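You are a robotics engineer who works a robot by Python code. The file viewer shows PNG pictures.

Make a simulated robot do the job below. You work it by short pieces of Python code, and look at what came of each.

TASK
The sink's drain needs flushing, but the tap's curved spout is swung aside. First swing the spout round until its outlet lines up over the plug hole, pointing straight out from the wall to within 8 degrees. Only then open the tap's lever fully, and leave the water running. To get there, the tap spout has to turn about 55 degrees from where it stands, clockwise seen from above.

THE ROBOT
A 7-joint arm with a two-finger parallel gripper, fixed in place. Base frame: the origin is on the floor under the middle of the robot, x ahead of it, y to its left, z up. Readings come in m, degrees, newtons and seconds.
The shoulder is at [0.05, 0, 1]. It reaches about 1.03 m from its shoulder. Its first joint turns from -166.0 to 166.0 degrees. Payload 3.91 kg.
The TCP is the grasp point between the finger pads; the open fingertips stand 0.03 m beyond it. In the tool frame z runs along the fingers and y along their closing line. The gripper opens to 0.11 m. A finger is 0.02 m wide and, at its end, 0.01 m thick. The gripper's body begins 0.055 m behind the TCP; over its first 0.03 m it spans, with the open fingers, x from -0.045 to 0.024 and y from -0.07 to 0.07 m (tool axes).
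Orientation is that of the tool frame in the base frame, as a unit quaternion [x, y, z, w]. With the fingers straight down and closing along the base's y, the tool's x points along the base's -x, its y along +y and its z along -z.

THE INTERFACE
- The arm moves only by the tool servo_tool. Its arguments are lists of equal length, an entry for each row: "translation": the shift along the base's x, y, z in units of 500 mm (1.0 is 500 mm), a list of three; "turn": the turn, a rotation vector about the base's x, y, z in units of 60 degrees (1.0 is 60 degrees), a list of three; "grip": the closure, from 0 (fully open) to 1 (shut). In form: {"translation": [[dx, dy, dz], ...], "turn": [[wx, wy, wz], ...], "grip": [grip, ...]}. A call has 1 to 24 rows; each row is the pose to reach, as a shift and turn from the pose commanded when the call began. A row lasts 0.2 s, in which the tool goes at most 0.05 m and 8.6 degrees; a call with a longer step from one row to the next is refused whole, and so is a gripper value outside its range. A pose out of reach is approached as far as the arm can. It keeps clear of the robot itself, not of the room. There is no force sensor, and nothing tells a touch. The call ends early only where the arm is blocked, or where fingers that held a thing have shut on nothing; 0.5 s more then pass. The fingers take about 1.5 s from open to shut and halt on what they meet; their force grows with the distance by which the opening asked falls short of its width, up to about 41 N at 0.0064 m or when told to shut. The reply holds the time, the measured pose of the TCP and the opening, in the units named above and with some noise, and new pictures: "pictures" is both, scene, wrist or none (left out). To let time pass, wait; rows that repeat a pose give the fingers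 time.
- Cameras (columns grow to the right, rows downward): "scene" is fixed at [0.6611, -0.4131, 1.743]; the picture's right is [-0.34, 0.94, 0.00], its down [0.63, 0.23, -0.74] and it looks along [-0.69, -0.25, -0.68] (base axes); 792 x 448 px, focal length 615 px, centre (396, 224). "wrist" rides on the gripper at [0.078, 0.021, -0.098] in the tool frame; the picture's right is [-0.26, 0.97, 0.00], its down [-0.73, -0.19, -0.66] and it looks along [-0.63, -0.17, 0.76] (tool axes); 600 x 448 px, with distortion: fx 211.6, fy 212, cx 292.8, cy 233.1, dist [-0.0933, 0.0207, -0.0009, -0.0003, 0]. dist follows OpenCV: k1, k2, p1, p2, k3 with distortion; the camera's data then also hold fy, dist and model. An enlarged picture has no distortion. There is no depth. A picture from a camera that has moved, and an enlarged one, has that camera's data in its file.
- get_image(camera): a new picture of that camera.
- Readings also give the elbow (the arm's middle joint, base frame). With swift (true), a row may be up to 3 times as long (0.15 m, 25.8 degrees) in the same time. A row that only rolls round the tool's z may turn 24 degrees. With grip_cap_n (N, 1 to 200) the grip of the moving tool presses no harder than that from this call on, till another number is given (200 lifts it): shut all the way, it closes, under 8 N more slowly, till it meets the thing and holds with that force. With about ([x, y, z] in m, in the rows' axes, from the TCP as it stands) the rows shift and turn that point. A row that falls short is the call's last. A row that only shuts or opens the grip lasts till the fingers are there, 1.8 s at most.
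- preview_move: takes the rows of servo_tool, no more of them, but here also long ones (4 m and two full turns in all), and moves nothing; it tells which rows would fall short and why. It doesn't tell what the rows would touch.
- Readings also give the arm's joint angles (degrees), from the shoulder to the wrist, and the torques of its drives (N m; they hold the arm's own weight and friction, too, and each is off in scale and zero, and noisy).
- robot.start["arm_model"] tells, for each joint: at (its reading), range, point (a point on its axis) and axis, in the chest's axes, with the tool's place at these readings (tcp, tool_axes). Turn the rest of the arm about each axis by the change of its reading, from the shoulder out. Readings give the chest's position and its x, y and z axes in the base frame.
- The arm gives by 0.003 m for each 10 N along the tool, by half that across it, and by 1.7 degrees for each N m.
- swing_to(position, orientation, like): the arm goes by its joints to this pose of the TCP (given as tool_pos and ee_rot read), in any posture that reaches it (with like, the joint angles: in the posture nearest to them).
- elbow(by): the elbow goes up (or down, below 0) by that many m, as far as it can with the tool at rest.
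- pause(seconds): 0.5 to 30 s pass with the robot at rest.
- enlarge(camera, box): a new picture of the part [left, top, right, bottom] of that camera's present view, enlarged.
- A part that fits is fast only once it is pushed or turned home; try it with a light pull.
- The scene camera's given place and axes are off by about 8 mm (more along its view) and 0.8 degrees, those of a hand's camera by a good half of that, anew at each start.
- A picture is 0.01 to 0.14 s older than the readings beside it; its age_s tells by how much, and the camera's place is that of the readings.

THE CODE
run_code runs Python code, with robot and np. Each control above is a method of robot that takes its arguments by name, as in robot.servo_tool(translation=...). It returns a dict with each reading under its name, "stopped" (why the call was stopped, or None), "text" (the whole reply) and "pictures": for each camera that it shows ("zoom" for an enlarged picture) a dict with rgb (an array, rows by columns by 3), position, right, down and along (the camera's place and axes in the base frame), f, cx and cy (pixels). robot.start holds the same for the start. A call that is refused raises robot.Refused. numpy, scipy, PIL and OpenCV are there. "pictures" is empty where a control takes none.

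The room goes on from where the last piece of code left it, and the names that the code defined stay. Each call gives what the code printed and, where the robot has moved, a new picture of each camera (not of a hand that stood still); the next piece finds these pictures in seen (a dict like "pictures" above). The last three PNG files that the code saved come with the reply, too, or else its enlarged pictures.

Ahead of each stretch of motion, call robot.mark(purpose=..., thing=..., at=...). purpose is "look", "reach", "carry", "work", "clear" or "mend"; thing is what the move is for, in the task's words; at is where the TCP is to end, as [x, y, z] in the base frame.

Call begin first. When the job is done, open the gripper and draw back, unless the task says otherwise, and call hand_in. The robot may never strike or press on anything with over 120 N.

Request:
begin()

```text
The code runs in /workdir/runs/start0.
t: 0.0
tool_pos: [0.2148, -0.3655, 1.3335]
ee_rot: [0.0, 1.0, 0.001, 0.0]
width: 0.1101
joint angles: [64.7, -3.2, -1.0, 82.0, -0.1, 101.2, -65.7]
joint torques: [1.05, -10.53, 0.0, -10.35, -0.16, 0.05, 0.17]
elbow: [0.0572, -0.0128, 1.4238]
chest position: [0.0003, -0.0001, 1.0]
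chest axes: [[1.0, 0.0004, 0.0], [-0.0004, 1.0, 0.0], [0.0, 0.0, 1.0]]
at 0 s; pictures: scene, wrist
```

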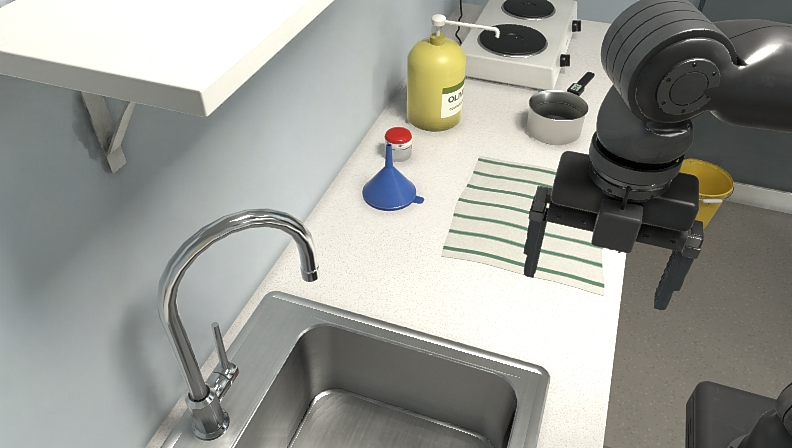

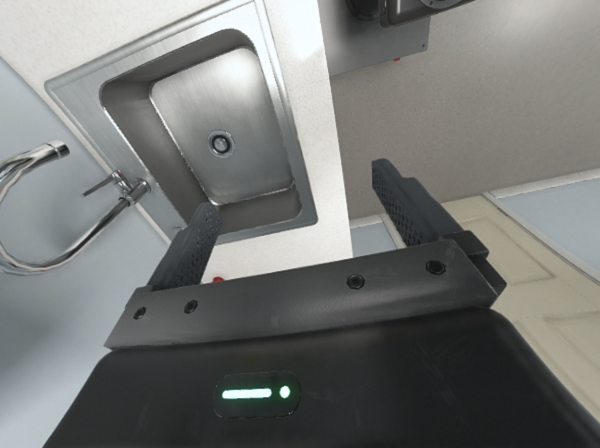

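```python
import json
print(robot.start.keys())
print(robot.start['text'])
print(robot.start['arm_model'])
for k,p in robot.start['pictures'].items():
    print(k,{a:b for a,b in p.items() if a!='rgb'})
from PIL import Image
z1=robot.enlarge(camera='scene',box=[130,190,390,448])
z2=robot.enlarge(camera='scene',box=[160,310,290,448])
z3=robot.enlarge(camera='wrist',box=[0,110,200,290])
for z in (z1,z2,z3):
    print(z['text']); print({a:(b if a!='rgb' else b.shape) for a,b in z['pictures']['zoom'].items()})
```

```text
dict_keys(['stopped', 'text', 't', 'tool_pos', 'ee_rot', 'width', 'joint angles', 'joint torques', 'elbow', 'chest position', 'chest axes', 'pictures', 'arm_model'])
t: 0.0
tool_pos: [0.2148, -0.3655, 1.3335]
ee_rot: [0.0, 1.0, 0.001, 0.0]
width: 0.1101
joint angles: [64.7, -3.2, -1.0, 82.0, -0.1, 101.2, -65.7]
joint torques: [1.05, -10.53, 0.0, -10.35, -0.16, 0.05, 0.17]
elbow: [0.0572, -0.0128, 1.4238]
chest position: [0.0003, -0.0001, 1.0]
chest axes: [[1.0, 0.0004, 0.0], [-0.0004, 1.0, 0.0], [0.0, 0.0, 1.0]]
{'at': [64.71, -3.23, -0.97, 82.0, -0.06, 101.24, -65.71], 'range': [[-164.0, 164.0], [-84.0, 118.0], [-147.0, 147.0], [2.0, 147.0], [-164.0, 164.0], [-115.0, 115.0], [-172.0, 172.0]], 'point': [[0.05, 0.0, -0.1798], [0.05, 0.0, 0.0002], [0.0469, 0.0064, 0.126], [0.0561, -0.0146, 0.4218], [0.1046, -0.122, 0.4856], [0.2145, -0.3652, 0.5386], [0.2145, -0.3651, 0.4686]], 'axis': [[0.0, 0.0, -1.0], [0.9041, 0.4273, 0.0], [-0.0241, 0.0509, 0.9984], [0.9112, 0.4119, 0.001], [0.4039, -0.8938, 0.1948], [0.9113, 0.4118, 0.0], [0.0, 0.0, -1.0]], 'slides': [False, False, False, False, False, False, False], 'tcp': [0.2145, -0.3651, 0.3336], 'tool_axes': [[-1.0, -0.0004, 0.0], [-0.0004, 1.0, 0.0], [0.0, 0.0, -1.0]]}
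scene {'position': array([ 0.6611, -0.4131,  1.743 ]), 'right': array([-0.3433,  0.9392,  0.    ]), 'down': array([ 0.6349,  0.232 , -0.737 ]), 'along': array([-0.6922, -0.253 , -0.6759]), 'f': 615.4, 'cx': 396.0, 'cy': 224.0, 'age_s': 0.046}
wrist {'position': array([ 0.1371, -0.3434,  1.4296]), 'right': array([2.573e-01, 9.664e-01, 1.000e-04]), 'down': array([ 0.73  , -0.1944,  0.6552]), 'along': array([ 0.6332, -0.1685, -0.7554]), 'f': 211.6, 'cx': 292.8, 'cy': 233.1, 'fy': 212.0, 'dist': array([-0.0933,  0.0207, -0.0009, -0.0003,  0.    ]), 'model': 'radial', 'age_s': 0.04}
1.74 times; it has an f, cx and cy of its own
{'position': array([ 0.6611, -0.4131,  1.743 ]), 'right': array([-0.3433,  0.9392,  0.    ]), 'down': array([ 0.6349,  0.232 , -0.737 ]), 'along': array([-0.6922, -0.253 , -0.6759]), 'f': 1068.7, 'cx': 632.2, 'cy': 59.0, 'age_s': 0.046, 'rgb': (448, 792, 3)}
3.25 times; it has an f, cx and cy of its own
{'position': array([ 0.6611, -0.4131,  1.743 ]), 'right': array([-0.3433,  0.9392,  0.    ]), 'down': array([ 0.6349,  0.232 , -0.737 ]), 'along': array([-0.6922, -0.253 , -0.6759]), 'f': 1997.9, 'cx': 951.1, 'cy': -279.2, 'age_s': 0.046, 'rgb': (448, 792, 3)}
2.24 times; it has an f, cx and cy of its own
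{'position': array([ 0.1371, -0.3434,  1.4296]), 'right': array([2.573e-01, 9.664e-01, 1.000e-04]), 'down': array([ 0.73  , -0.1944,  0.6552]), 'along': array([ 0.6332, -0.1685, -0.7554]), 'f': 473.7, 'cx': 771.4, 'cy': 303.6, 'age_s': 0.04, 'rgb': (447, 600, 3)}
at 0 s; pictures: 002_zoom.png, 003_zoom.png, 004_zoom.png
```

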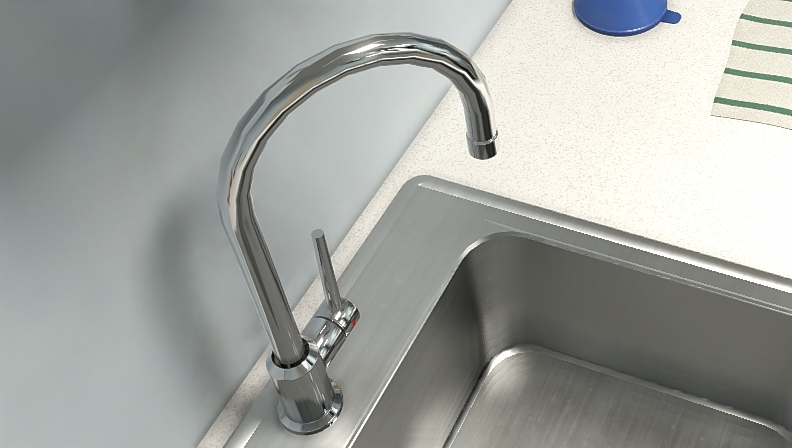

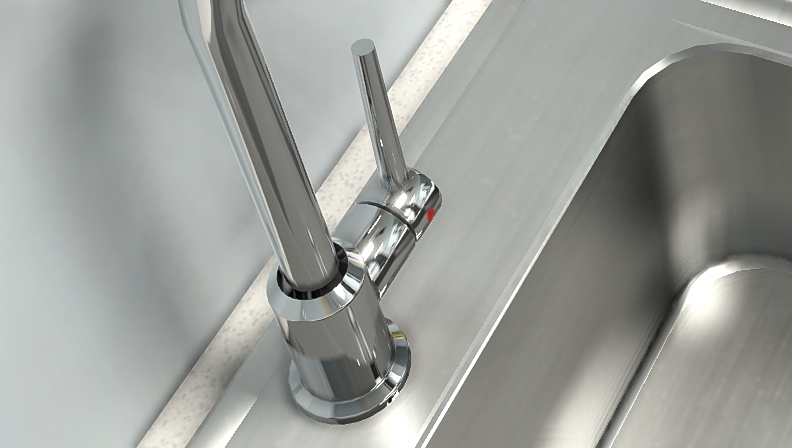

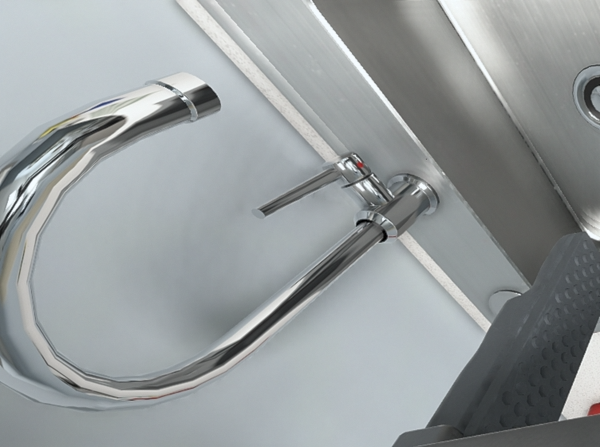

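```python
import cv2
np.set_printoptions(precision=4,suppress=True)
def ray(p,u,v):
    if 'dist' in p and p.get('dist') is not None:
        K=np.array([[p['f'],0,p['cx']],[0,p.get('fy',p['f']),p['cy']],[0,0,1]])
        x,y=cv2.undistortPointsIter(np.array([[[u,v]]],float),K,np.array(p['dist']),None,None,(3,100,1e-9))[0,0]
    else:
        x,y=(u-p['cx'])/p['f'],(v-p['cy'])/p['f']
    d=np.array(p['along'])+x*np.array(p['right'])+y*np.array(p['down'])
    return np.array(p['position']),d/np.linalg.norm(d)
def proj(p,X):
    d=np.array(X)-p['position']
    c=np.array([d@p['right'],d@p['down'],d@p['along']])
    if 'dist' in p and p.get('dist') is not None:
        K=np.array([[p['f'],0,p['cx']],[0,p.get('fy',p['f']),p['cy']],[0,0,1]])
        return cv2.projectPoints(c[None],np.zeros(3),np.zeros(3),K,np.array(p['dist']))[0][0,0]
    return np.array([p['cx']+p['f']*c[0]/c[2],p['cy']+p['f']*c[1]/c[2]])
def tri(*rs):
    A=np.zeros((3,3));b=np.zeros(3)
    for o,d in rs:
        M=np.eye(3)-np.outer(d,d);A+=M;b+=M@o
    X=np.linalg.solve(A,b)
    return X,[float(np.linalg.norm(np.cross(X-o,d))) for o,d in rs]
def onz(r,z):
    o,d=r; return o+d*(z-o[2])/d[2]
S=robot.start['pictures']['scene'];W=robot.start['pictures']['wrist']
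Z1,Z2,Z3=[z['pictures']['zoom'] for z in (z1,z2,z3)]
print('lever tip',tri(ray(Z2,362,46),ray(Z3,258,213)))
print('red dot',tri(ray(Z2,431,215),ray(Z3,360,165)))
print('outlet',tri(ray(Z1,483,153),ray(Z3,208,93)))
print('ring',tri(ray(Z1,482,138),ray(Z3,173,101)))
print('base',tri(ray(Z2,350,372),ray(Z3,413,195)))
print('collar',tri(ray(Z2,313,272),ray(Z3,372,229)))
print('sink corner',tri(ray(S,272,292),ray(W,45,83)))
z4=robot.enlarge(camera='wrist',box=[30,0,340,260])
z5=robot.enlarge(camera='wrist',box=[70,150,170,225])
z6=robot.enlarge(camera='scene',box=[240,200,360,300])
Z4,Z5,Z6=[z['pictures']['zoom'] for z in (z4,z5,z6)]
```

```text
lever tip (array([ 0.2315, -0.8471,  1.0483]), [0.004476926364647563, 0.004476926364647677])
red dot (array([ 0.2402, -0.8297,  0.9394]), [0.004631711530318865, 0.004631711530318954])
outlet (array([ 0.1397, -0.7363,  1.0914]), [0.003668384579177414, 0.0036683845791771947])
ring (array([ 0.1388, -0.7363,  1.1116]), [0.005861088021221156, 0.005861088021221127])
base (array([ 0.3008, -0.8479,  0.8879]), [0.0056066954253727415, 0.005606695425372514])
collar (array([ 0.2996, -0.8476,  0.9698]), [0.004513236393582976, 0.00451323639358267])
sink corner (array([ 0.0188, -0.8981,  0.8705]), [0.005447086920096626, 0.005447086920097152])
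at 0 s; pictures: 005_zoom.png, 006_zoom.png, 007_zoom.png
```

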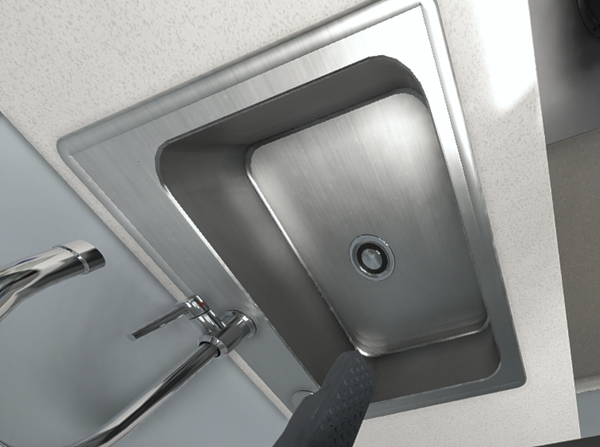

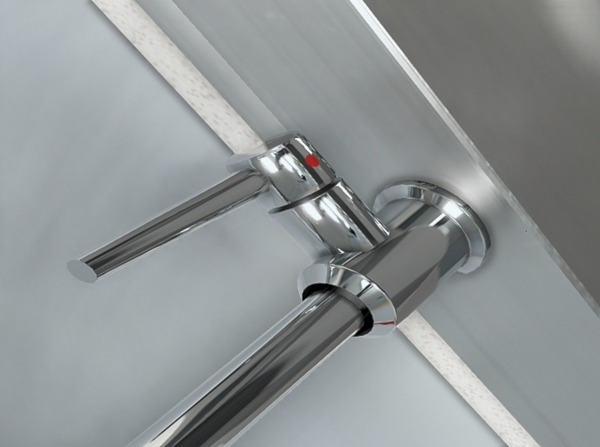

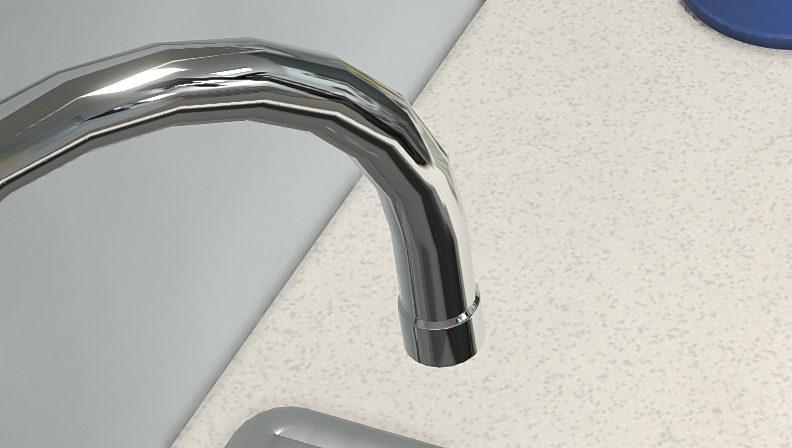

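```python
def onplane(r,p0,n):
    o,d=r; n=np.array(n,float); return o+d*((np.array(p0)-o)@n)/(d@n)
for z in (0.87,0.88):
    print('z',z)
    for uv in [(148,446),(265,280),(380,115)]: print('wall S',onz(ray(S,*uv),z))
    for uv in [(0,112),(290,420)]: print('wall W',onz(ray(Z4,*uv),z))
    for uv in [(604,446),(626,260)]: print('front S',onz(ray(S,*uv),z))
    for uv in [(529,0),(577,430)]: print('front W',onz(ray(Z4,*uv),z))
for uv in [(116,170),(95,95)]: print('bracket',onplane(ray(S,*uv),[0,-0.915,0],[0,1,0]))
for z in (1.35,1.4,1.45,1.5):
    print(z,[onz(ray(S,*uv),z) for uv in [(201,91),(0,52),(305,0)]])
ax=np.array([0.300,-0.848,0]);dv=np.array([-0.161,0.112,0]);dv/=np.linalg.norm(dv);n=np.cross(dv,[0,0,1])
for uv in [(290,355),(262,280),(235,210),(240,160),(270,110),(320,68),(380,47),(430,50),(465,75),(478,110),(483,150)]:
    X=onplane(ray(Z1,*uv),ax,n);print('arc S',X,(X-ax)@dv)
for uv in [(370,233),(290,298),(205,367),(130,392),(50,375),(10,300),(10,220),(60,150),(120,115),(208,93)]:
    X=onplane(ray(Z3,*uv),ax,n);print('arc W',X,(X-ax)@dv)
for z in (0.68,0.7,0.72): print('drain',onz(ray(Z4,372,257),z))
z7=robot.enlarge(camera='scene',box=[190,345,260,415])
z8=robot.enlarge(camera='wrist',box=[100,160,150,200])
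z9=robot.enlarge(camera='scene',box=[0,0,400,230])
Z7,Z8,Z9=[z['pictures']['zoom'] for z in (z7,z8,z9)]
```

```text
z 0.87
wall S [ 0.36   -0.9209  0.87  ]
wall S [ 0.0015 -0.9205  0.87  ]
wall S [-0.6127 -0.923   0.87  ]
wall W [-0.0262 -0.9457  0.87  ]
wall W [ 0.5477 -0.9383  0.87  ]
front S [ 0.1242 -0.2758  0.87  ]
front S [-0.29   -0.2776  0.87  ]
front W [ 0.057 -0.274  0.87 ]
front W [ 0.7587 -0.2795  0.87  ]
z 0.88
wall S [ 0.3634 -0.9151  0.88  ]
wall S [ 0.0091 -0.9147  0.88  ]
wall S [-0.5981 -0.9171  0.88  ]
wall W [-0.0233 -0.935   0.88  ]
wall W [ 0.5403 -0.9276  0.88  ]
front S [ 0.1303 -0.2774  0.88  ]
front S [-0.2791 -0.2792  0.88  ]
front W [ 0.0584 -0.2752  0.88  ]
front W [ 0.7476 -0.2806  0.88  ]
bracket [ 0.2373 -0.915   1.3052]
bracket [ 0.2275 -0.915   1.3991]
1.35 [array([ 0.1129, -0.8701,  1.35  ]), array([ 0.1185, -1.1844,  1.35  ]), array([-0.1801, -0.8723,  1.35  ])]
1.4 [array([ 0.1826, -0.812 ,  1.4   ]), array([ 0.1876, -1.0862,  1.4   ]), array([-0.0731, -0.8139,  1.4   ])]
1.45 [array([ 0.2524, -0.7538,  1.45  ]), array([ 0.2566, -0.9881,  1.45  ]), array([ 0.0339, -0.7555,  1.45  ])]
1.5 [array([ 0.3221, -0.6957,  1.5   ]), array([ 0.3256, -0.89  ,  1.5   ]), array([ 0.141, -0.697,  1.5  ])]
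arc S [ 0.3    -0.848   0.9611] 6.89057814505441e-06
arc S [ 0.2992 -0.8474  1.0647] 0.00102564463544841
arc S [ 0.2989 -0.8473  1.1481] 0.0013047908040057902
arc S [ 0.2868 -0.8388  1.1917] 0.016079227743827043
arc S [ 0.2628 -0.8221  1.2239] 0.04531491461251994
arc S [ 0.23   -0.7993  1.2416] 0.08530738589449534
arc S [ 0.1936 -0.774   1.2382] 0.1296493653520595
arc S [ 0.1638 -0.7532  1.2165] 0.16594266385675782
arc S [ 0.1437 -0.7392  1.1779] 0.19043478272469283
arc S [ 0.1382 -0.7354  1.1358] 0.19714133623931263
arc S [ 0.1386 -0.7357  1.089 ] 0.19666501001056147
arc W [ 0.2979 -0.8466  0.9817] 0.0025043281742450443
arc W [ 0.2957 -0.845   1.0962] 0.005230166124024548
arc W [ 0.294  -0.8438  1.1821] 0.007326064890542789
arc W [ 0.2721 -0.8286  1.2266] 0.03399804890494482
arc W [ 0.2336 -0.8018  1.2493] 0.08091270113261803
arc W [ 0.1904 -0.7718  1.2402] 0.13350487786401005
arc W [ 0.159  -0.7499  1.2197] 0.1717966335172518
arc W [ 0.1396 -0.7364  1.1852] 0.19533886584496543
arc W [ 0.134  -0.7325  1.1511] 0.202200006173028
arc W [ 0.1379 -0.7353  1.0965] 0.19741986353000784
drain [ 0.3    -0.6474  0.68  ]
drain [ 0.2957 -0.6393  0.7   ]
drain [ 0.2914 -0.6311  0.72  ]
at 0 s; pictures: 008_zoom.png, 009_zoom.png, 010_zoom.png
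```

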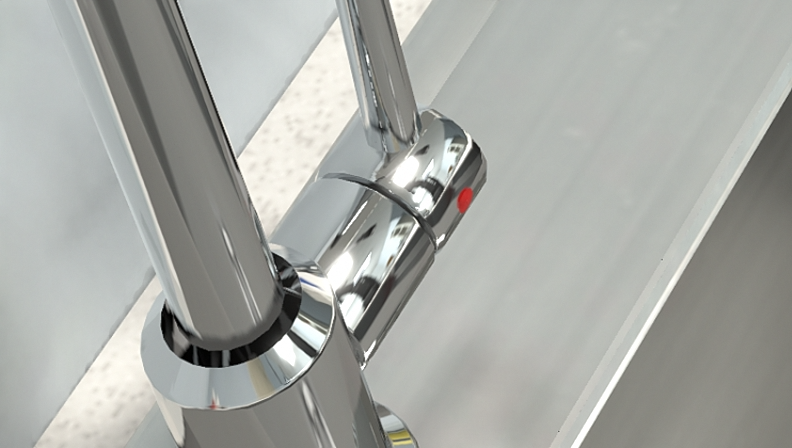

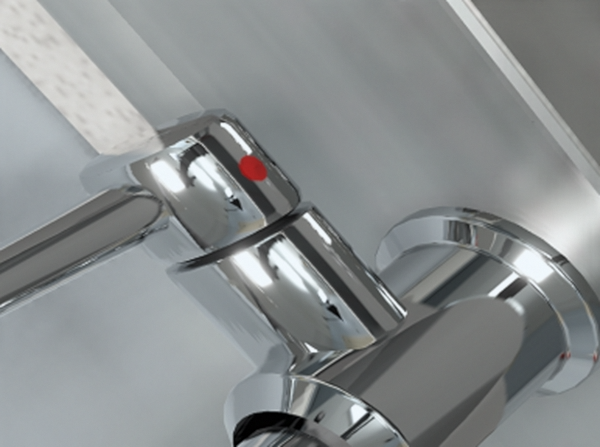

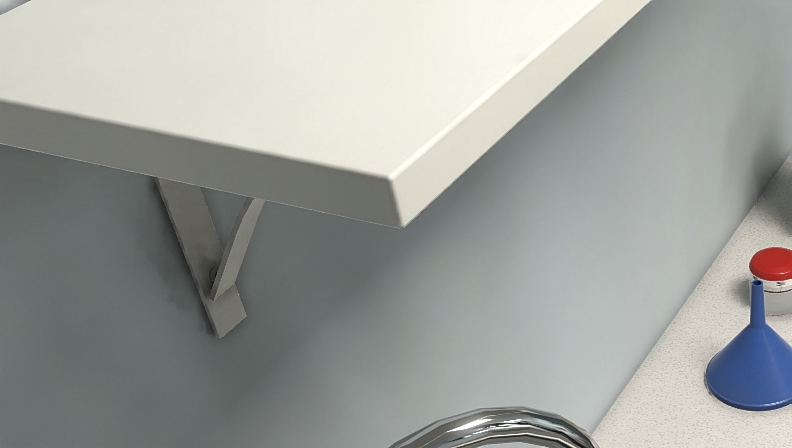

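```python
from scipy.spatial.transform import Rotation as R, Slerp
def ori(az,pitch):
    az,p=np.radians([az,pitch])
    z=np.array([np.cos(az)*np.cos(p),np.sin(az)*np.cos(p),-np.sin(p)])
    y=np.array([-np.sin(az),np.cos(az),0]); x=np.cross(y,z)
    return R.from_matrix(np.c_[x,y,z])
cmd={'p':np.array([0.2146,-0.3653,1.3335]),'R':R.from_quat([0,1,0,0]),'g':0.0}
def rows(ps,Rs,gs):
    return dict(translation=[list(map(float,(p-cmd['p'])/0.5)) for p in ps],
        turn=[list(map(float,np.degrees((r*cmd['R'].inv()).as_rotvec())/60)) for r in Rs],grip=[float(g) for g in gs])
log=[]
def go(ps,Rs,gs,**kw):
    r=robot.servo_tool(**rows(ps,Rs,gs),**kw)
    cmd.update(p=np.array(ps[-1]),R=Rs[-1],g=gs[-1]); log.append(r)
    print(r['text']); print('stopped',r['stopped'],'err',np.array(r['tool_pos'])-cmd['p'],np.degrees((R.from_quat(r['ee_rot'])*cmd['R'].inv()).as_rotvec()))
    return r
def ease(n):
    t=np.arange(1,n+1)/n; return 0.5*t+0.5*(3*t**2-2*t**3)
def path(p1,R1,g1,n,ctrl=()):
    s=ease(n); P=[cmd['p'],*[np.array(c) for c in ctrl],np.array(p1)]
    def bez(t):
        Q=list(P)
        while len(Q)>1: Q=[(1-t)*a+t*b for a,b in zip(Q[:-1],Q[1:])]
        return Q[0]
    sl=Slerp([0,1],R.concatenate([cmd['R'],R1]))
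    ps=[bez(t) for t in s];Rs=[sl(min(t,1)) for t in s];gs=[cmd['g']+(g1-cmd['g'])*t for t in s]
    print('max step',max(np.linalg.norm(a-b) for a,b in zip([cmd['p']]+ps,ps)),max(np.degrees((a*b.inv()).magnitude()) for a,b in zip([cmd['R']]+Rs,Rs)))
    return ps,Rs,gs
R0=ori(-35,25); G0=np.array([0.139,-0.736,1.13]); a0=R0.as_matrix()[:,2]
pre=G0-0.085*a0
print(pre,ori(0,90).as_quat())
pl=path(pre,R0,0.35,14,ctrl=[pre-0.08*a0+np.array([0.05,0.03,0])])
print(robot.preview_move(**rows(*pl))['text'])
R1=ori(-90,25)
print(robot.preview_move(**rows([pre,G0,np.array([0.21,-0.674,1.13]),np.array([0.3,-0.652,1.13])],[R0,R0,ori(-62,25),R1],[0.3]*4))['text'])
zg=robot.enlarge(camera='scene',box=[500,130,740,320]);ZG=zg['pictures']['zoom']
for y in (-0.055,0.055,-0.065,0.065):
    for x in (-0.01,0.01):
        print(x,y,proj(ZG,cmd['p']+np.array([x,y,-0.03])))
```

```text
[ 0.0759 -0.6918  1.1659] [0. 1. 0. 0.]
max step 0.04136119052632864 6.482685954831527
every row is in reach
every row is in reach
-0.01 -0.055 [221.6942 298.0863]
0.01 -0.055 [213.2687 330.5058]
-0.01 0.055 [493.8481 364.7952]
0.01 0.055 [491.5866 400.3999]
-0.01 -0.065 [198.1696 292.3201]
0.01 -0.065 [189.2398 324.4715]
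-0.01 0.065 [519.8744 371.1746]
0.01 0.065 [518.2343 407.092 ]
at 0 s; pictures: scene, wrist, 013_zoom.png
```

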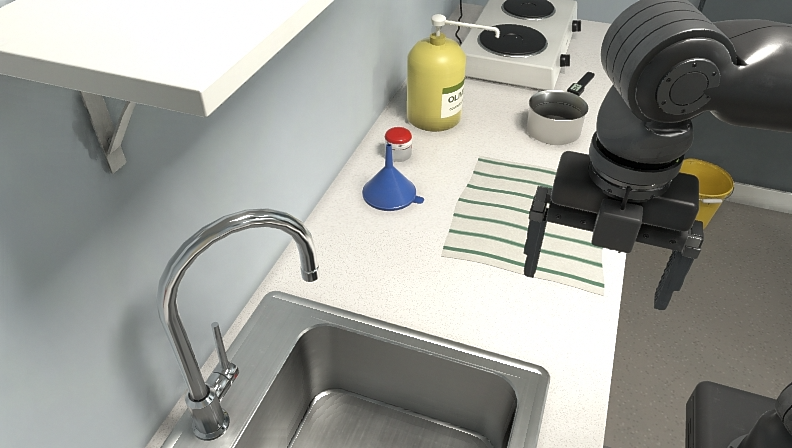

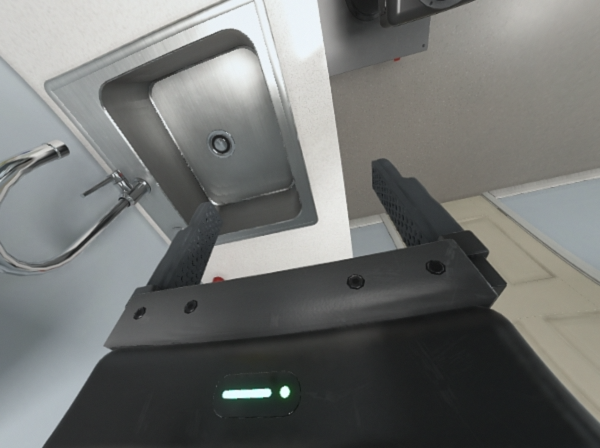

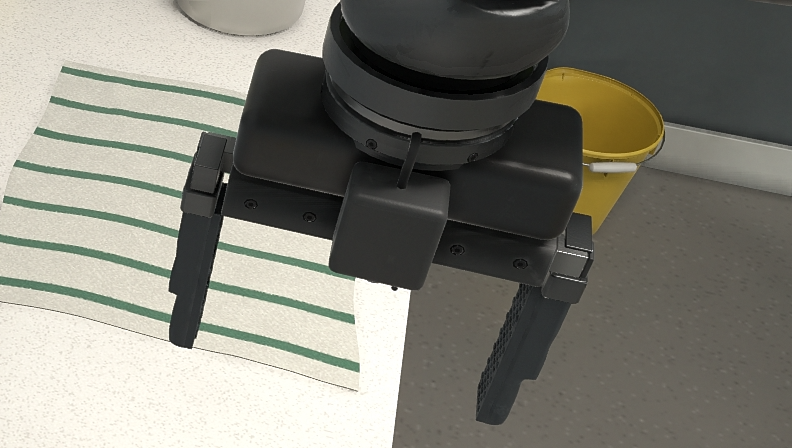

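```python
robot.mark(purpose='reach',thing="tap spout",at=list(map(float,G0)))
r=go(*pl)
```

```text
t: 3.2
tool_pos: [0.0755, -0.6907, 1.1656]
ee_rot: [0.252, 0.805, -0.162, 0.511]
width: 0.0719
joint angles: [95.0, 25.0, -9.8, 87.2, 76.2, 64.0, -103.5]
joint torques: [1.02, -23.01, -0.62, -10.73, 0.81, 0.18, 0.13]
elbow: [0.0254, -0.2127, 1.3664]
joints allow a turn about the tool's z of: [270.0, -70.0]
chest position: [0.0003, -0.0002, 1.0]
chest axes: [[1.0, 0.0004, 0.0], [-0.0004, 1.0, 0.0001], [0.0, -0.0001, 1.0]]
stopped None err [-0.0004  0.0011 -0.0003] [-0.0809  0.2122  0.1156]
at 3 s; pictures: scene, wrist
```

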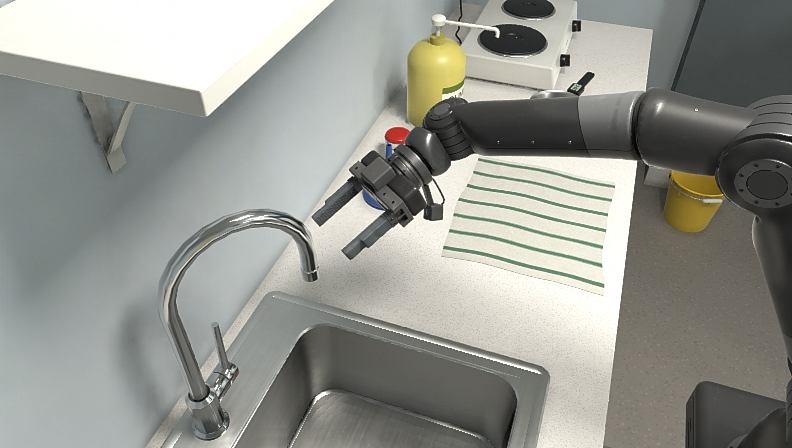

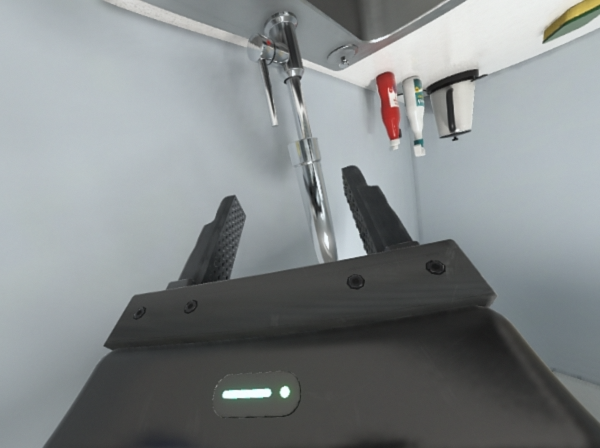

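```python
W2=seen['wrist'];S2=seen['scene']
def zoom(c,b):
    return robot.enlarge(camera=c,box=b)['pictures']['zoom']
A1=zoom('wrist',[230,0,350,90]);A2=zoom('wrist',[240,100,360,190]);A3=zoom('scene',[280,185,400,295])
for nm,X in dict(outlet=[0.139,-0.736,1.091],ring=[0.139,-0.736,1.111],tip=[0.2315,-0.8471,1.0483]).items(): print(nm,proj(A2,X))
for nm,X in dict(red=[0.2402,-0.8297,0.9394],base=[0.3008,-0.8479,0.8879],collar=[0.2996,-0.8476,0.9698]).items(): print(nm,proj(A1,X))
Rm=R.from_quat(r['ee_rot']);pm=np.array(r['tool_pos'])
for y in (-0.036,0.036):
    for x in (-0.007,0.007): print(x,y,proj(A3,pm+Rm.apply([x,y,0.03])),proj(W2,pm+Rm.apply([x,y,0.03])))
```

```text
outlet [208.8759 138.6105]
ring [234.4301 251.5783]
tip [131.5267 118.9873]
red [159.6536 203.1657]
base [217.7141 122.8584]
collar [270.3625 379.0211]
-0.007 -0.036 [324.6119 118.1265] [248.2008 220.5027]
0.007 -0.036 [341.9869 138.3751] [240.7172 205.5367]
-0.007 0.036 [433.0611 236.0384] [343.6311 199.7532]
0.007 0.036 [449.9018 255.7755] [341.3408 182.2531]
at 3 s; pictures: 017_zoom.png, 018_zoom.png, 019_zoom.png
```

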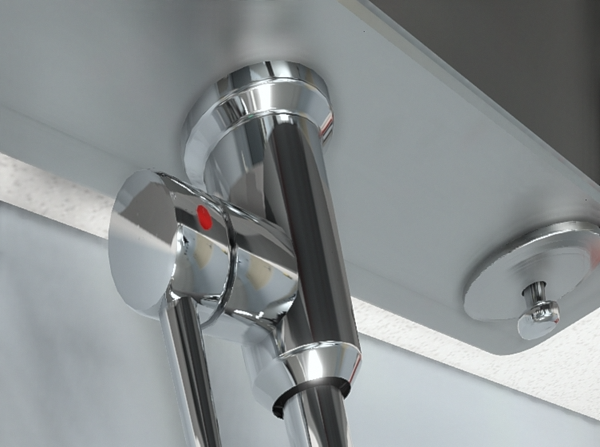

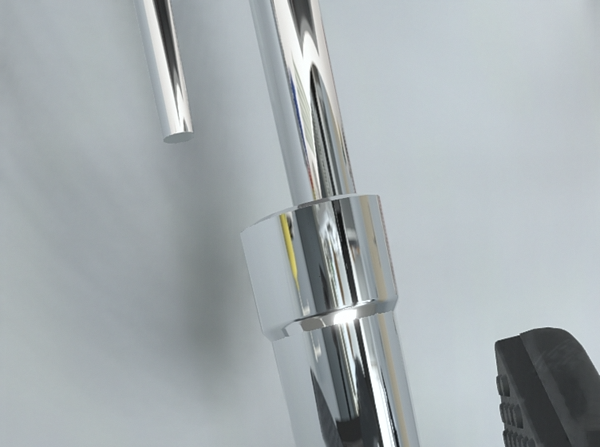

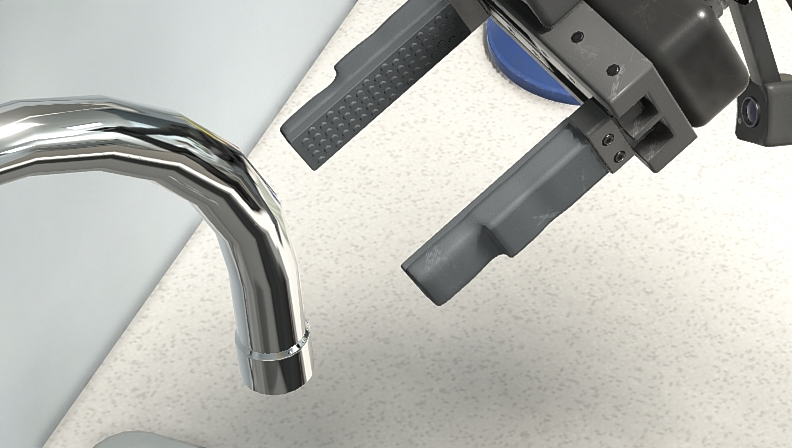

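```python
B1=zoom('wrist',[200,175,280,235]);B2=zoom('wrist',[315,150,395,210]);B3=zoom('scene',[300,200,375,270])
for y in (-0.036,0.036):
    for x in (-0.01,0.01): 
        X=pm+Rm.apply([x,y,0.03]);print(x,y,proj(B1,X),proj(B2,X),proj(B3,X))
```

```text
-0.01 -0.036 [377.7651 362.5319] [-464.9232  542.8887] [293.8334  82.7609]
0.01 -0.036 [298.0823 205.5811] [-542.8331  389.43  ] [332.8401 128.219 ]
-0.01 0.036 [1069.2426  213.9612] [211.1691 397.6236] [464.4324 268.2213]
0.01 0.036 [1046.455    29.3736] [188.8885 217.143 ] [502.2398 312.5312]
at 3 s; pictures: 020_zoom.png, 021_zoom.png, 022_zoom.png
```

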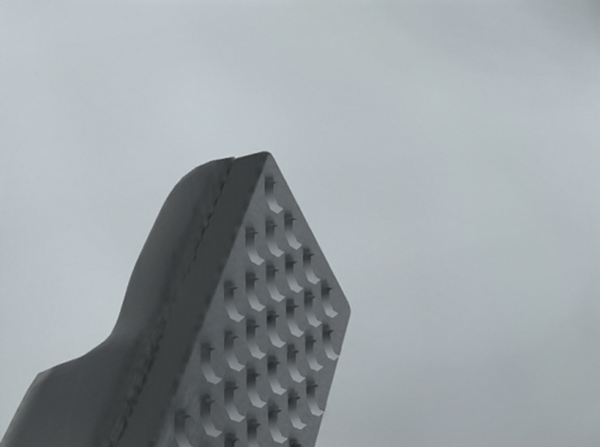

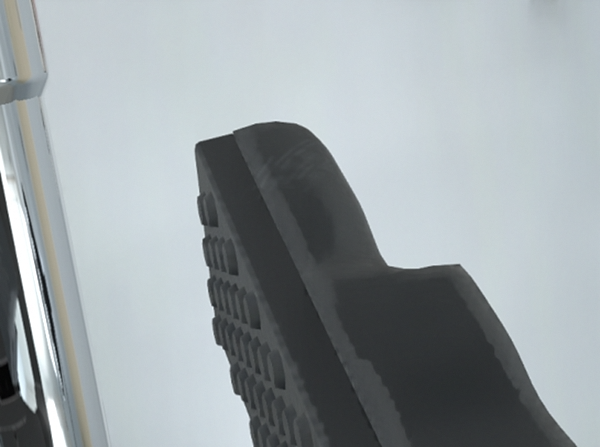

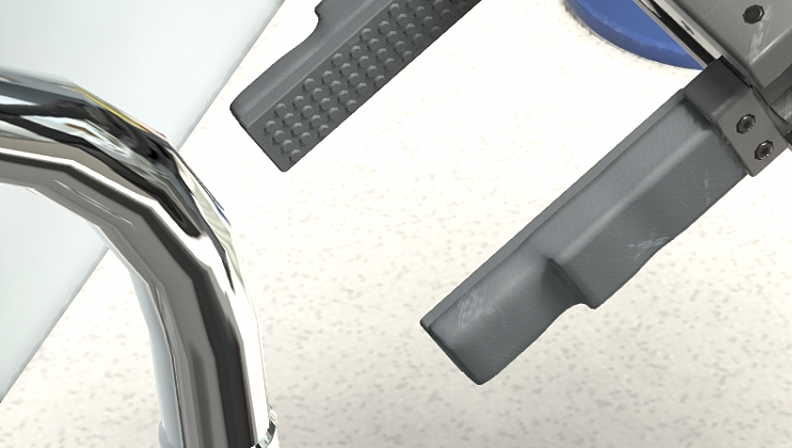

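```python
from scipy.optimize import least_squares
def corr(p,c):
    M=np.c_[p['right'],p['down'],p['along']]
    q={k:v for k,v in p.items() if k!='rgb'}
    q['position']=np.array(p['position'])+M@c[:3]
    M2=M@R.from_rotvec(c[3:6]).as_matrix()
    q['right'],q['down'],q['along']=M2.T
    return q
def isS(p): return abs(p['position'][2]-1.743)<1e-3
p_st=np.array(robot.start['tool_pos']);R_st=R.from_quat(robot.start['ee_rot'])
fobs=[(B1,pm,Rm,.01,-.036,(268,150)),(B1,pm,Rm,-.01,-.036,(352,310)),(B2,pm,Rm,.01,.036,(195,143)),
 (B3,pm,Rm,-.01,-.036,(246,128)),(B3,pm,Rm,.01,-.036,(284,174)),(B3,pm,Rm,-.01,.036,(419,320)),
 (ZG,p_st,R_st,-.01,-.055,(192,348)),(ZG,p_st,R_st,-.01,.055,(476,420))]
obs={'tip':[(Z2,(362,46)),(Z5,(82,270)),(A2,(178,137))],
 'red':[(Z7,(465,200)),(Z8,(253,168)),(A1,(204,217))],
 'ring':[(Z6,(439,300)),(Z3,(172,101)),(A2,(330,322))],
 'outlet':[(Z6,(444,343)),(Z3,(203,93)),(A2,(311,212))],
 'collar':[(Z7,(231,308)),(Z5,(338,309)),(A1,(312,399))],
 'base':[(Z2,(350,368)),(Z5,(432,228)),(A1,(258,128))],
}
def solve():
    names=list(obs)
    x0=np.r_[np.zeros(14),np.concatenate([tri(*[ray(p,*uv) for p,uv in obs[n]])[0] for n in names])]
    def res(x):
        o=[x[:3]/np.array([.005,.005,.008]),x[3:6]/np.radians(.55),x[6:9]/.003,x[9:12]/np.radians(.35),x[12:14]/.0012]
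        def e(p,X,uv,s):
            q=corr(p,x[:6] if isS(p) else x[6:12]); d=(X-q['position'])@q['along']
            return (proj(q,X)-uv)/p['f']*d/s
        for p,pp,RR,fx,fy,uv in fobs:
            o.append(e(p,pp+RR.apply([fx,fy+np.sign(fy)*x[12],.03+x[13]]),uv,.0006))
        for i,n in enumerate(names):
            for p,uv in obs[n]: o.append(e(p,x[14+3*i:17+3*i],uv,.002 if n in('base',) else .0008))
        return np.concatenate(o)
    s=least_squares(res,x0,x_scale=0.01)
    sd=np.sqrt(np.diag(np.linalg.inv(s.jac.T@s.jac)))
    print('cost',s.cost,'S',s.x[:3],np.degrees(s.x[3:6]),'W',s.x[6:9],np.degrees(s.x[9:12]),s.x[12:14])
    print(np.round(s.fun,1))
    P={n:s.x[14+3*i:17+3*i] for i,n in enumerate(names)}
    for i,n in enumerate(names): print(n,P[n],sd[14+3*i:17+3*i])
    return s.x[:6],s.x[6:12],P
cS,cW,P=solve()
def C(p): return corr(p,cS if isS(p) else cW)
d=P['ring']-P['collar'];print(np.hypot(*d[:2]),np.degrees(np.arctan2(d[1],d[0])))
```

```text
cost 10.668624512502246 S [ 0.0039 -0.0012  0.0015] [0.56   0.3539 0.086 ] W [0.0009 0.0044 0.0031] [-0.1165  0.0691  0.1457] [0.0011 0.001 ]
[ 0.8 -0.2  0.2  1.   0.6  0.2  0.3  1.5  1.  -0.3  0.2  0.4  0.9  0.8
  0.2 -0.1  0.1  0.4 -0.1  0.5 -0.5 -0.1  0.1 -0.3  0.3 -0.1  0.1  0.6
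 -0.3 -0.3  0.1  0.4  0.1 -0.2 -0.2  0.4 -0.4  0.1  0.5 -1.1  0.1  0.6
  0.5 -0.4 -0.7  0.9  0.2 -1.2  0.4  0.4 -1.2  0.8  0.5 -1.1 -0.1 -0.1
  0.6 -0.4 -0.3  0.5  0.   0.2  0.8 -0.8 -0.4  0.9]
tip [ 0.2314 -0.8292  1.066 ] [0.001  0.0012 0.0011]
red [ 0.2392 -0.8118  0.9607] [0.0011 0.0015 0.0014]
ring [ 0.142  -0.7193  1.1327] [0.0008 0.0009 0.0008]
outlet [ 0.1431 -0.7191  1.1139] [0.0008 0.0009 0.0008]
collar [ 0.2976 -0.8288  0.9926] [0.0011 0.0015 0.0015]
base [ 0.297  -0.829   0.9107] [0.0017 0.0023 0.0024]
0.1902976347073534 144.86979535661357
at 3 s; pictures: none, as the robot has not moved
```

```python
ax=np.array([0.2975,-0.8289,0]);dv=np.r_[(P['ring']+P['outlet'])[:2]/2-ax[:2],0];rad=np.linalg.norm(dv);dv/=rad;n=np.cross(dv,[0,0,1])
print(rad,np.degrees(np.arctan2(dv[1],dv[0])))
for uv in [(290,355),(262,280),(235,210),(240,160),(270,110),(320,68),(380,47),(430,50),(465,75),(478,110),(483,150)]:
    X=onplane(ray(C(Z1),*uv),ax,n);print('arc S',X,(X-ax)@dv)
for uv in [(230,80),(330,100),(400,155),(425,215),(435,270),(439,300)]:
    X=onplane(ray(C(Z6),*uv),ax,n);print('arc S6',X,(X-ax)@dv)
for z in (0.9,):
    for uv in [(148,446),(265,280),(380,115)]: print('wall S',onz(ray(C(S),*uv),z))
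    for uv in [(0,112),(290,420)]: print('wall W',onz(ray(C(Z4),*uv),z))
    for uv in [(0,200),(600,436)]: print('wall W2',onz(ray(C(A1),*uv),z))
    for uv in [(604,446),(626,260)]: print('front S',onz(ray(C(S),*uv),z))
    for uv in [(529,0),(577,430)]: print('front W',onz(ray(C(Z4),*uv),z))
for z in (0.68,0.7,0.72): print('drain',onz(ray(C(Z4),372,257),z))
print('cap end',onplane(ray(C(A1),143,243),[0,-0.829,0],[0,1,0]))
print('lever root',onplane(ray(C(A1),180,305),[0,-0.829,0],[0,1,0]),onplane(ray(C(Z7),392,138),[0,-0.829,0],[0,1,0]))
q=C(A2);print('dia tube',125/q['f']*((P['ring']-q['position'])@q['along']),'lever',32/q['f']*((P['tip']-q['position'])@q['along']))
```

```text
0.1898825515463389 144.70601544229012
arc S [ 0.2983 -0.8295  0.9898] -0.0009637422087921101
arc S [ 0.2981 -0.8293  1.0893] -0.0007309625211850678
arc S [ 0.2984 -0.8295  1.1697] -0.0010679859566697658
arc S [ 0.2869 -0.8214  1.2119] 0.012948204653051963
arc S [ 0.264  -0.8052  1.2432] 0.04108764368528003
arc S [ 0.2324 -0.7828  1.2607] 0.07976816156107228
arc S [ 0.1973 -0.758   1.2578] 0.12279400931719633
arc S [ 0.1685 -0.7376  1.2373] 0.1580987429931802
arc S [ 0.1489 -0.7237  1.2003] 0.1820336996228077
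arc S [ 0.1434 -0.7198  1.1598] 0.1887467480235033
arc S [ 0.1436 -0.72    1.1149] 0.188528082892311
arc S6 [ 0.1854 -0.7495  1.2493] 0.1373810630373606
arc S6 [ 0.163  -0.7337  1.2281] 0.1647720981752152
arc S6 [ 0.1478 -0.7229  1.1972] 0.1833893092154287
arc S6 [ 0.1435 -0.7199  1.1699] 0.1887076330709987
arc S6 [ 0.1427 -0.7193  1.1462] 0.18960876340130114
arc S6 [ 0.1427 -0.7193  1.1331] 0.18963719092968348
wall S [ 0.3547 -0.901   0.9   ]
wall S [ 0.0045 -0.9007  0.9   ]
wall S [-0.6025 -0.9034  0.9   ]
wall W [-0.011  -0.9117  0.9   ]
wall W [ 0.5321 -0.9068  0.9   ]
wall W2 [ 0.2451 -0.9091  0.9   ]
wall W2 [ 0.7972 -0.9205  0.9   ]
front S [ 0.1284 -0.2741  0.9   ]
front S [-0.2787 -0.273   0.9   ]
front W [ 0.068 -0.277  0.9  ]
front W [ 0.7347 -0.2828  0.9   ]
drain [ 0.3072 -0.6468  0.68  ]
drain [ 0.3028 -0.6387  0.7   ]
drain [ 0.2984 -0.6306  0.72  ]
cap end [ 0.2286 -0.829   0.9604]
lever root [ 0.2388 -0.829   0.9747] [ 0.2376 -0.829   0.9747]
dia tube 0.022804936665932658 lever 0.009697659454170256
at 3 s; pictures: none, as the robot has not moved
```

```python
a_start=144.8
def spout(a,z=1.152): return np.array([ax[0]+rad*np.cos(np.radians(a)),ax[1]+rad*np.sin(np.radians(a)),z]),ori(a-180,25)
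G0,R0=spout(a_start)
robot.mark(purpose='reach',thing="tap spout",at=list(map(float,G0)))
ps,Rs,gs=path(G0,R0,0.5,5,ctrl=[G0-0.04*R0.as_matrix()[:,2]])
r=go(ps+[G0],Rs+[R0],gs+[1.0],grip_cap_n=18)
```

```text
max step 0.018176876585369046 0.04959999999999583
t: 7.3
tool_pos: [0.1411, -0.7194, 1.1508]
ee_rot: [0.253, 0.804, -0.162, 0.514]
width: 0.023
joint angles: [90.1, 28.0, -7.9, 84.7, 77.8, 57.9, -101.7]
joint torques: [0.92, -27.31, -0.18, -13.85, 1.5, 0.37, 0.23]
elbow: [0.0431, -0.2322, 1.3524]
joints allow a turn about the tool's z of: [270.0, -70.0]
chest position: [0.0003, -0.0002, 1.0]
chest axes: [[1.0, 0.0004, 0.0], [-0.0004, 1.0, 0.0001], [0.0, -0.0001, 1.0]]
stopped None err [-0.0012  0.     -0.0012] [-0.1281 -0.1413  0.2498]
at 7 s; pictures: scene, wrist
```

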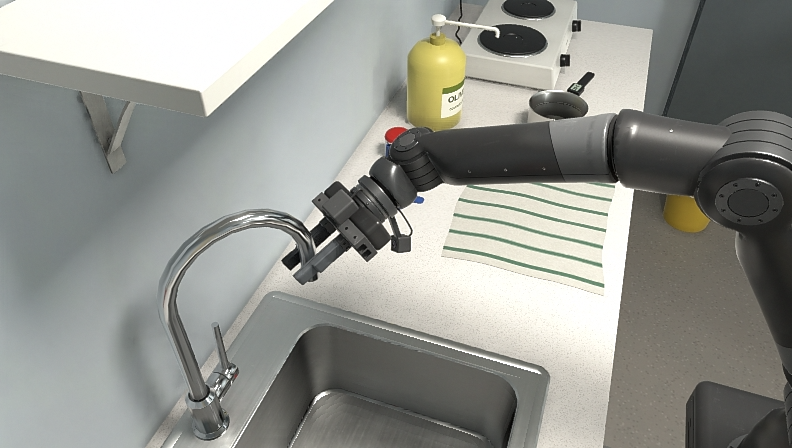

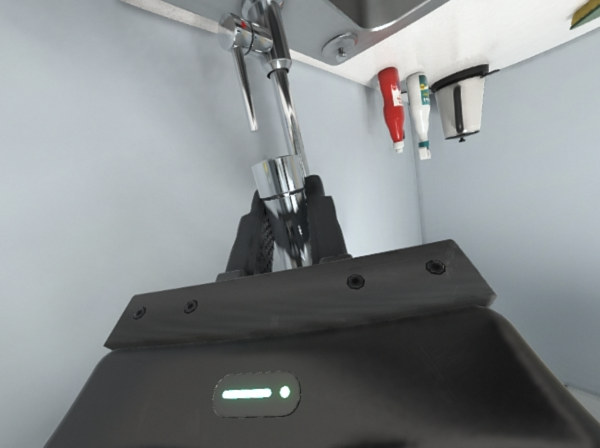

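```python
angs=a_start+(90-a_start)*ease(16)
ps,Rs=zip(*[spout(a) for a in angs])
pv=robot.preview_move(**rows(ps,Rs,[1]*16))['text'];print(pv)
if 'every row is in reach' in pv:
    robot.mark(purpose='work',thing="tap spout",at=list(map(float,ps[-1])))
    r=go(list(ps),list(Rs),[1]*16)
```

```text
every row is in reach
t: 11.1
tool_pos: [0.299, -0.6376, 1.1515]
ee_rot: [0.598, 0.595, -0.38, 0.379]
width: 0.023
joint angles: [9.2, 29.4, -68.6, 103.6, 165.0, -4.0, -134.1]
joint torques: [1.14, -18.78, -8.83, -13.9, -0.29, 1.83, 0.17]
elbow: [0.262, -0.0732, 1.3591]
joints allow a turn about the tool's z of: [300.0, -90.0]
chest position: [0.0004, -0.0002, 1.0]
chest axes: [[1.0, 0.0004, -0.0001], [-0.0004, 1.0, 0.0002], [0.0001, -0.0002, 1.0]]
stopped None err [ 0.0015  0.0014 -0.0005] [ 0.07   -0.0623 -0.2486]
at 11 s; pictures: scene, wrist
```

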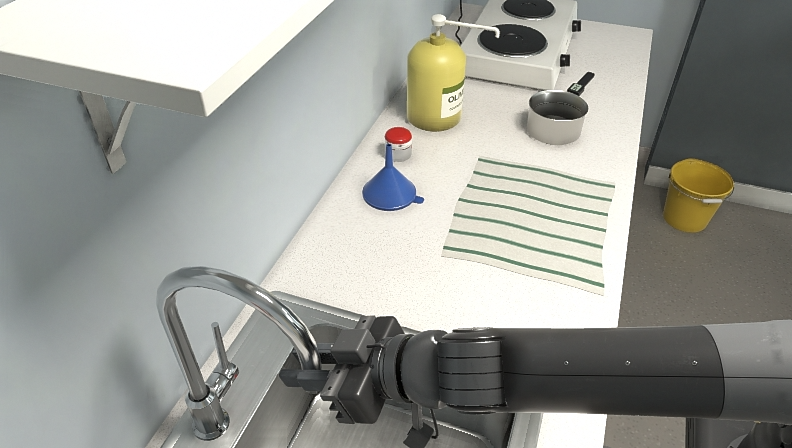

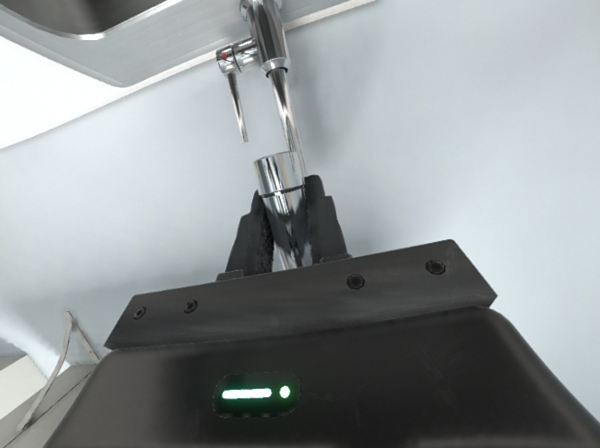

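```python
W4=seen['wrist']
D1=zoom('wrist',[200,20,310,100]);D2=zoom('wrist',[215,120,325,205]);D3=zoom('scene',[150,255,400,448])
for nme in ('red','collar','tip'): print(nme,proj(C(D1),P[nme]),proj(C(D2),P[nme]))
print(proj(C(D2),[0.2975,-0.639,1.1327]),proj(C(D2),[0.2975,-0.639,1.1139]))
```

```text
red [155.4753 195.8315] [  55.5581 -372.9862]
collar [418.919 294.796] [ 339.0389 -266.4947]
tip [271.3549 649.7847] [180.2513 115.4939]
[350.2794 348.0943] [306.3841 175.7453]
at 11 s; pictures: 028_zoom.png, 029_zoom.png, 030_zoom.png
```

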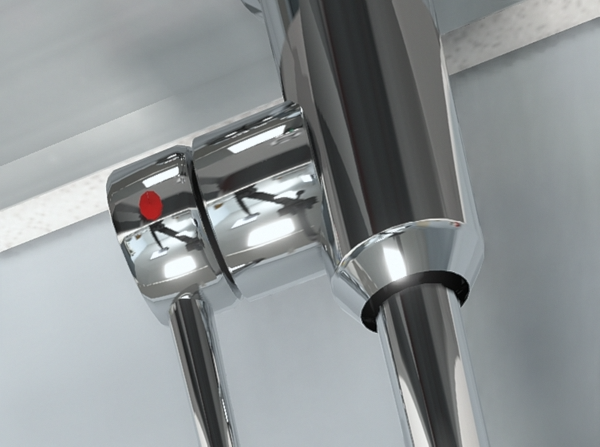

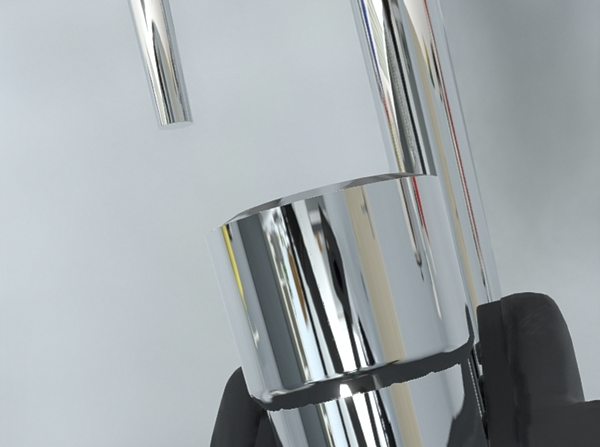

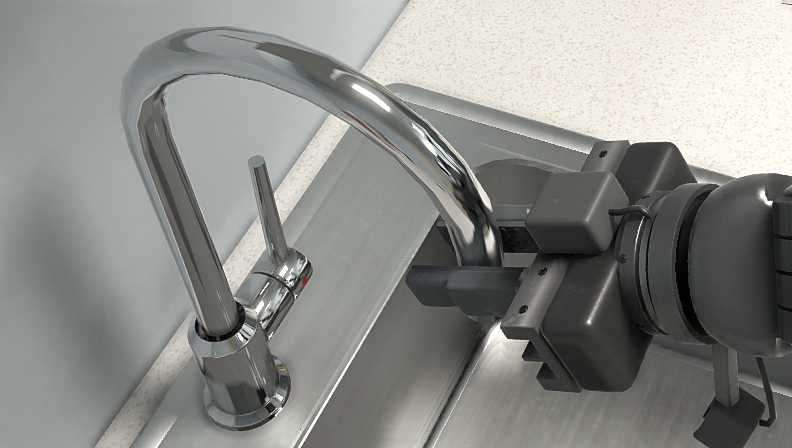

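```python
obs['tip'].append((D2,(176,124)));obs['red'].append((D1,(151,205)));obs['collar'].append((D1,(416,304)))
cS,cW,P=solve()
print('outlet now',onz(ray(C(D2),368,350),P['ring'][2]),onplane(ray(C(D2),368,350),[0,-0.639,0],[0,1,0]))
print('root',onplane(ray(C(D1),189,305),P['tip'],[0,1,0]))
hub=np.array([0.239,P['tip'][1],P['red'][2]]); ldir=(P['tip']-hub);Ll=np.linalg.norm(ldir);ldir/=Ll;print(hub,ldir,Ll)
def lever_ori(az,pitch):
    a=ori(az,pitch).as_matrix()[:,2]; c=np.cross(ldir,a);c/=np.linalg.norm(c)
    return R.from_matrix(np.c_[np.cross(c,a),c,a])
RL=lever_ori(-66,45);GL=hub+0.080*ldir;aL=RL.as_matrix()[:,2];print(RL.as_matrix(),GL)
# clearance model
sp=[np.array([0.298,-0.829,z]) for z in np.arange(0.9,1.168,0.005)]+[np.array([0.299,-0.734-0.095*np.cos(t),1.168+0.095*np.sin(t)]) for t in np.linspace(0,np.pi,60)]+[np.array([0.2995,-0.639,z]) for z in np.arange(1.115,1.168,0.005)]
sp=np.array(sp); stream=np.array([[0.2995,-0.639,z] for z in np.arange(0.7,1.115,0.005)])
def boxes(w):
    return [([-.01,w/2,-.055],[.01,w/2+.015,.031]),([-.01,-w/2-.015,-.055],[.01,-w/2,.031]),([-.026,-.058,-.125],[.026,.058,-.055]),([-.046,-.02,-.1],[0,.02,-.055]),([-.048,-.048,-.26],[.048,.048,-.12]),([.03,0,-.135],[.1,.045,-.085])]
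def clear(p,Rr,w,pts):
    q=Rr.inv().apply(pts-p)
    return min(np.linalg.norm(np.maximum(0,np.maximum(np.array(lo)-q,q-np.array(hi))),axis=1).min() for lo,hi in boxes(w))
preL=GL-0.06*aL
a1=cmd['R'].as_matrix()[:,2]
g_save=cmd['g'];cmd['g']=0.52
pl=path(preL,RL,0.58,14,ctrl=[cmd['p']-0.13*a1,cmd['p']-0.12*a1+np.array([-0.14,0,0]),preL-0.06*aL+np.array([-0.01,0.02,0])])
cmd['g']=g_save
for p,Rr,g in zip(*pl): print(p,round(clear(p,Rr,0.11*(1-g),sp)-0.013,4))
print(clear(GL,RL,0.046,sp)-0.013)
print(robot.preview_move(**rows(pl[0]+[GL],pl[1]+[RL],pl[2]+[0.6]))['text'])
```

```text
cost 14.845764367940767 S [ 0.0047 -0.002   0.0033] [0.5654 0.3605 0.1538] W [0.0011 0.0048 0.0027] [-0.2038 -0.0563  0.3244] [ 0.001  -0.0002]
[ 0.9 -0.4  0.4  1.   0.7  0.3  0.4  1.6  0.9 -0.6 -0.2  0.9  0.8 -0.2
  0.2  0.1  0.3  0.7 -0.1  0.4 -0.7  0.2 -0.   0.   0.2 -0.   0.1  0.5
  0.2 -0.5  0.3 -0.1  0.  -0.3  0.   1.3  0.1 -1.2 -0.2 -0.2  0.5 -1.1
 -0.   1.3 -0.1 -0.7  0.4 -0.3 -0.7  0.8  0.3 -1.1  0.2  0.5 -1.2  0.6
  0.5 -1.  -0.1 -0.5  0.7 -0.2 -0.3  1.4 -0.5 -1.   0.1  0.2  0.9 -0.9
 -0.6  1. ]
tip [ 0.23   -0.8281  1.0676] [0.0006 0.0008 0.0009]
red [ 0.2381 -0.8108  0.9626] [0.0007 0.0009 0.0011]
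ring [ 0.141  -0.7187  1.1335] [0.0006 0.0007 0.0008]
outlet [ 0.1422 -0.7184  1.1147] [0.0006 0.0007 0.0008]
collar [ 0.2963 -0.8279  0.9947] [0.0007 0.0009 0.0012]
base [ 0.2958 -0.828   0.9126] [0.0014 0.0019 0.0022]
outlet now [ 0.3012 -0.6282  1.1335] [ 0.2993 -0.639   1.1339]
root [ 0.2357 -0.8281  0.9776]
[ 0.239  -0.8281  0.9626] [-0.085   0.      0.9964] 0.10540820026285569
[[-0.1821  0.9403  0.2876]
 [ 0.688   0.3308 -0.646 ]
 [-0.7025  0.0802 -0.7071]] [ 0.2322 -0.8281  1.0423]
max step 0.038813144862307324 2.564016870642503
[ 0.296  -0.6202  1.1608] 0.0101
[ 0.2904 -0.6     1.1703] 0.0067
[ 0.2796 -0.5826  1.1786] 0.0144
[ 0.2642 -0.5718  1.1841] 0.0254
[ 0.2461 -0.5706  1.1856] 0.0299
[ 0.2279 -0.5805  1.1823] 0.0298
[ 0.2124 -0.6011  1.1743] 0.0313
[ 0.2015 -0.6303  1.1624] 0.0414
[ 0.196  -0.6648  1.1477] 0.0451
[ 0.1957 -0.7002  1.1319] 0.0465
[ 0.1991 -0.7326  1.1166] 0.0528
[ 0.2046 -0.759   1.1031] 0.0581
[ 0.2103 -0.7778  1.0924] 0.0418
[ 0.2149 -0.7893  1.0847] 0.0315
0.009197859215158819
every row is in reach
at 11 s; pictures: scene, wrist
```

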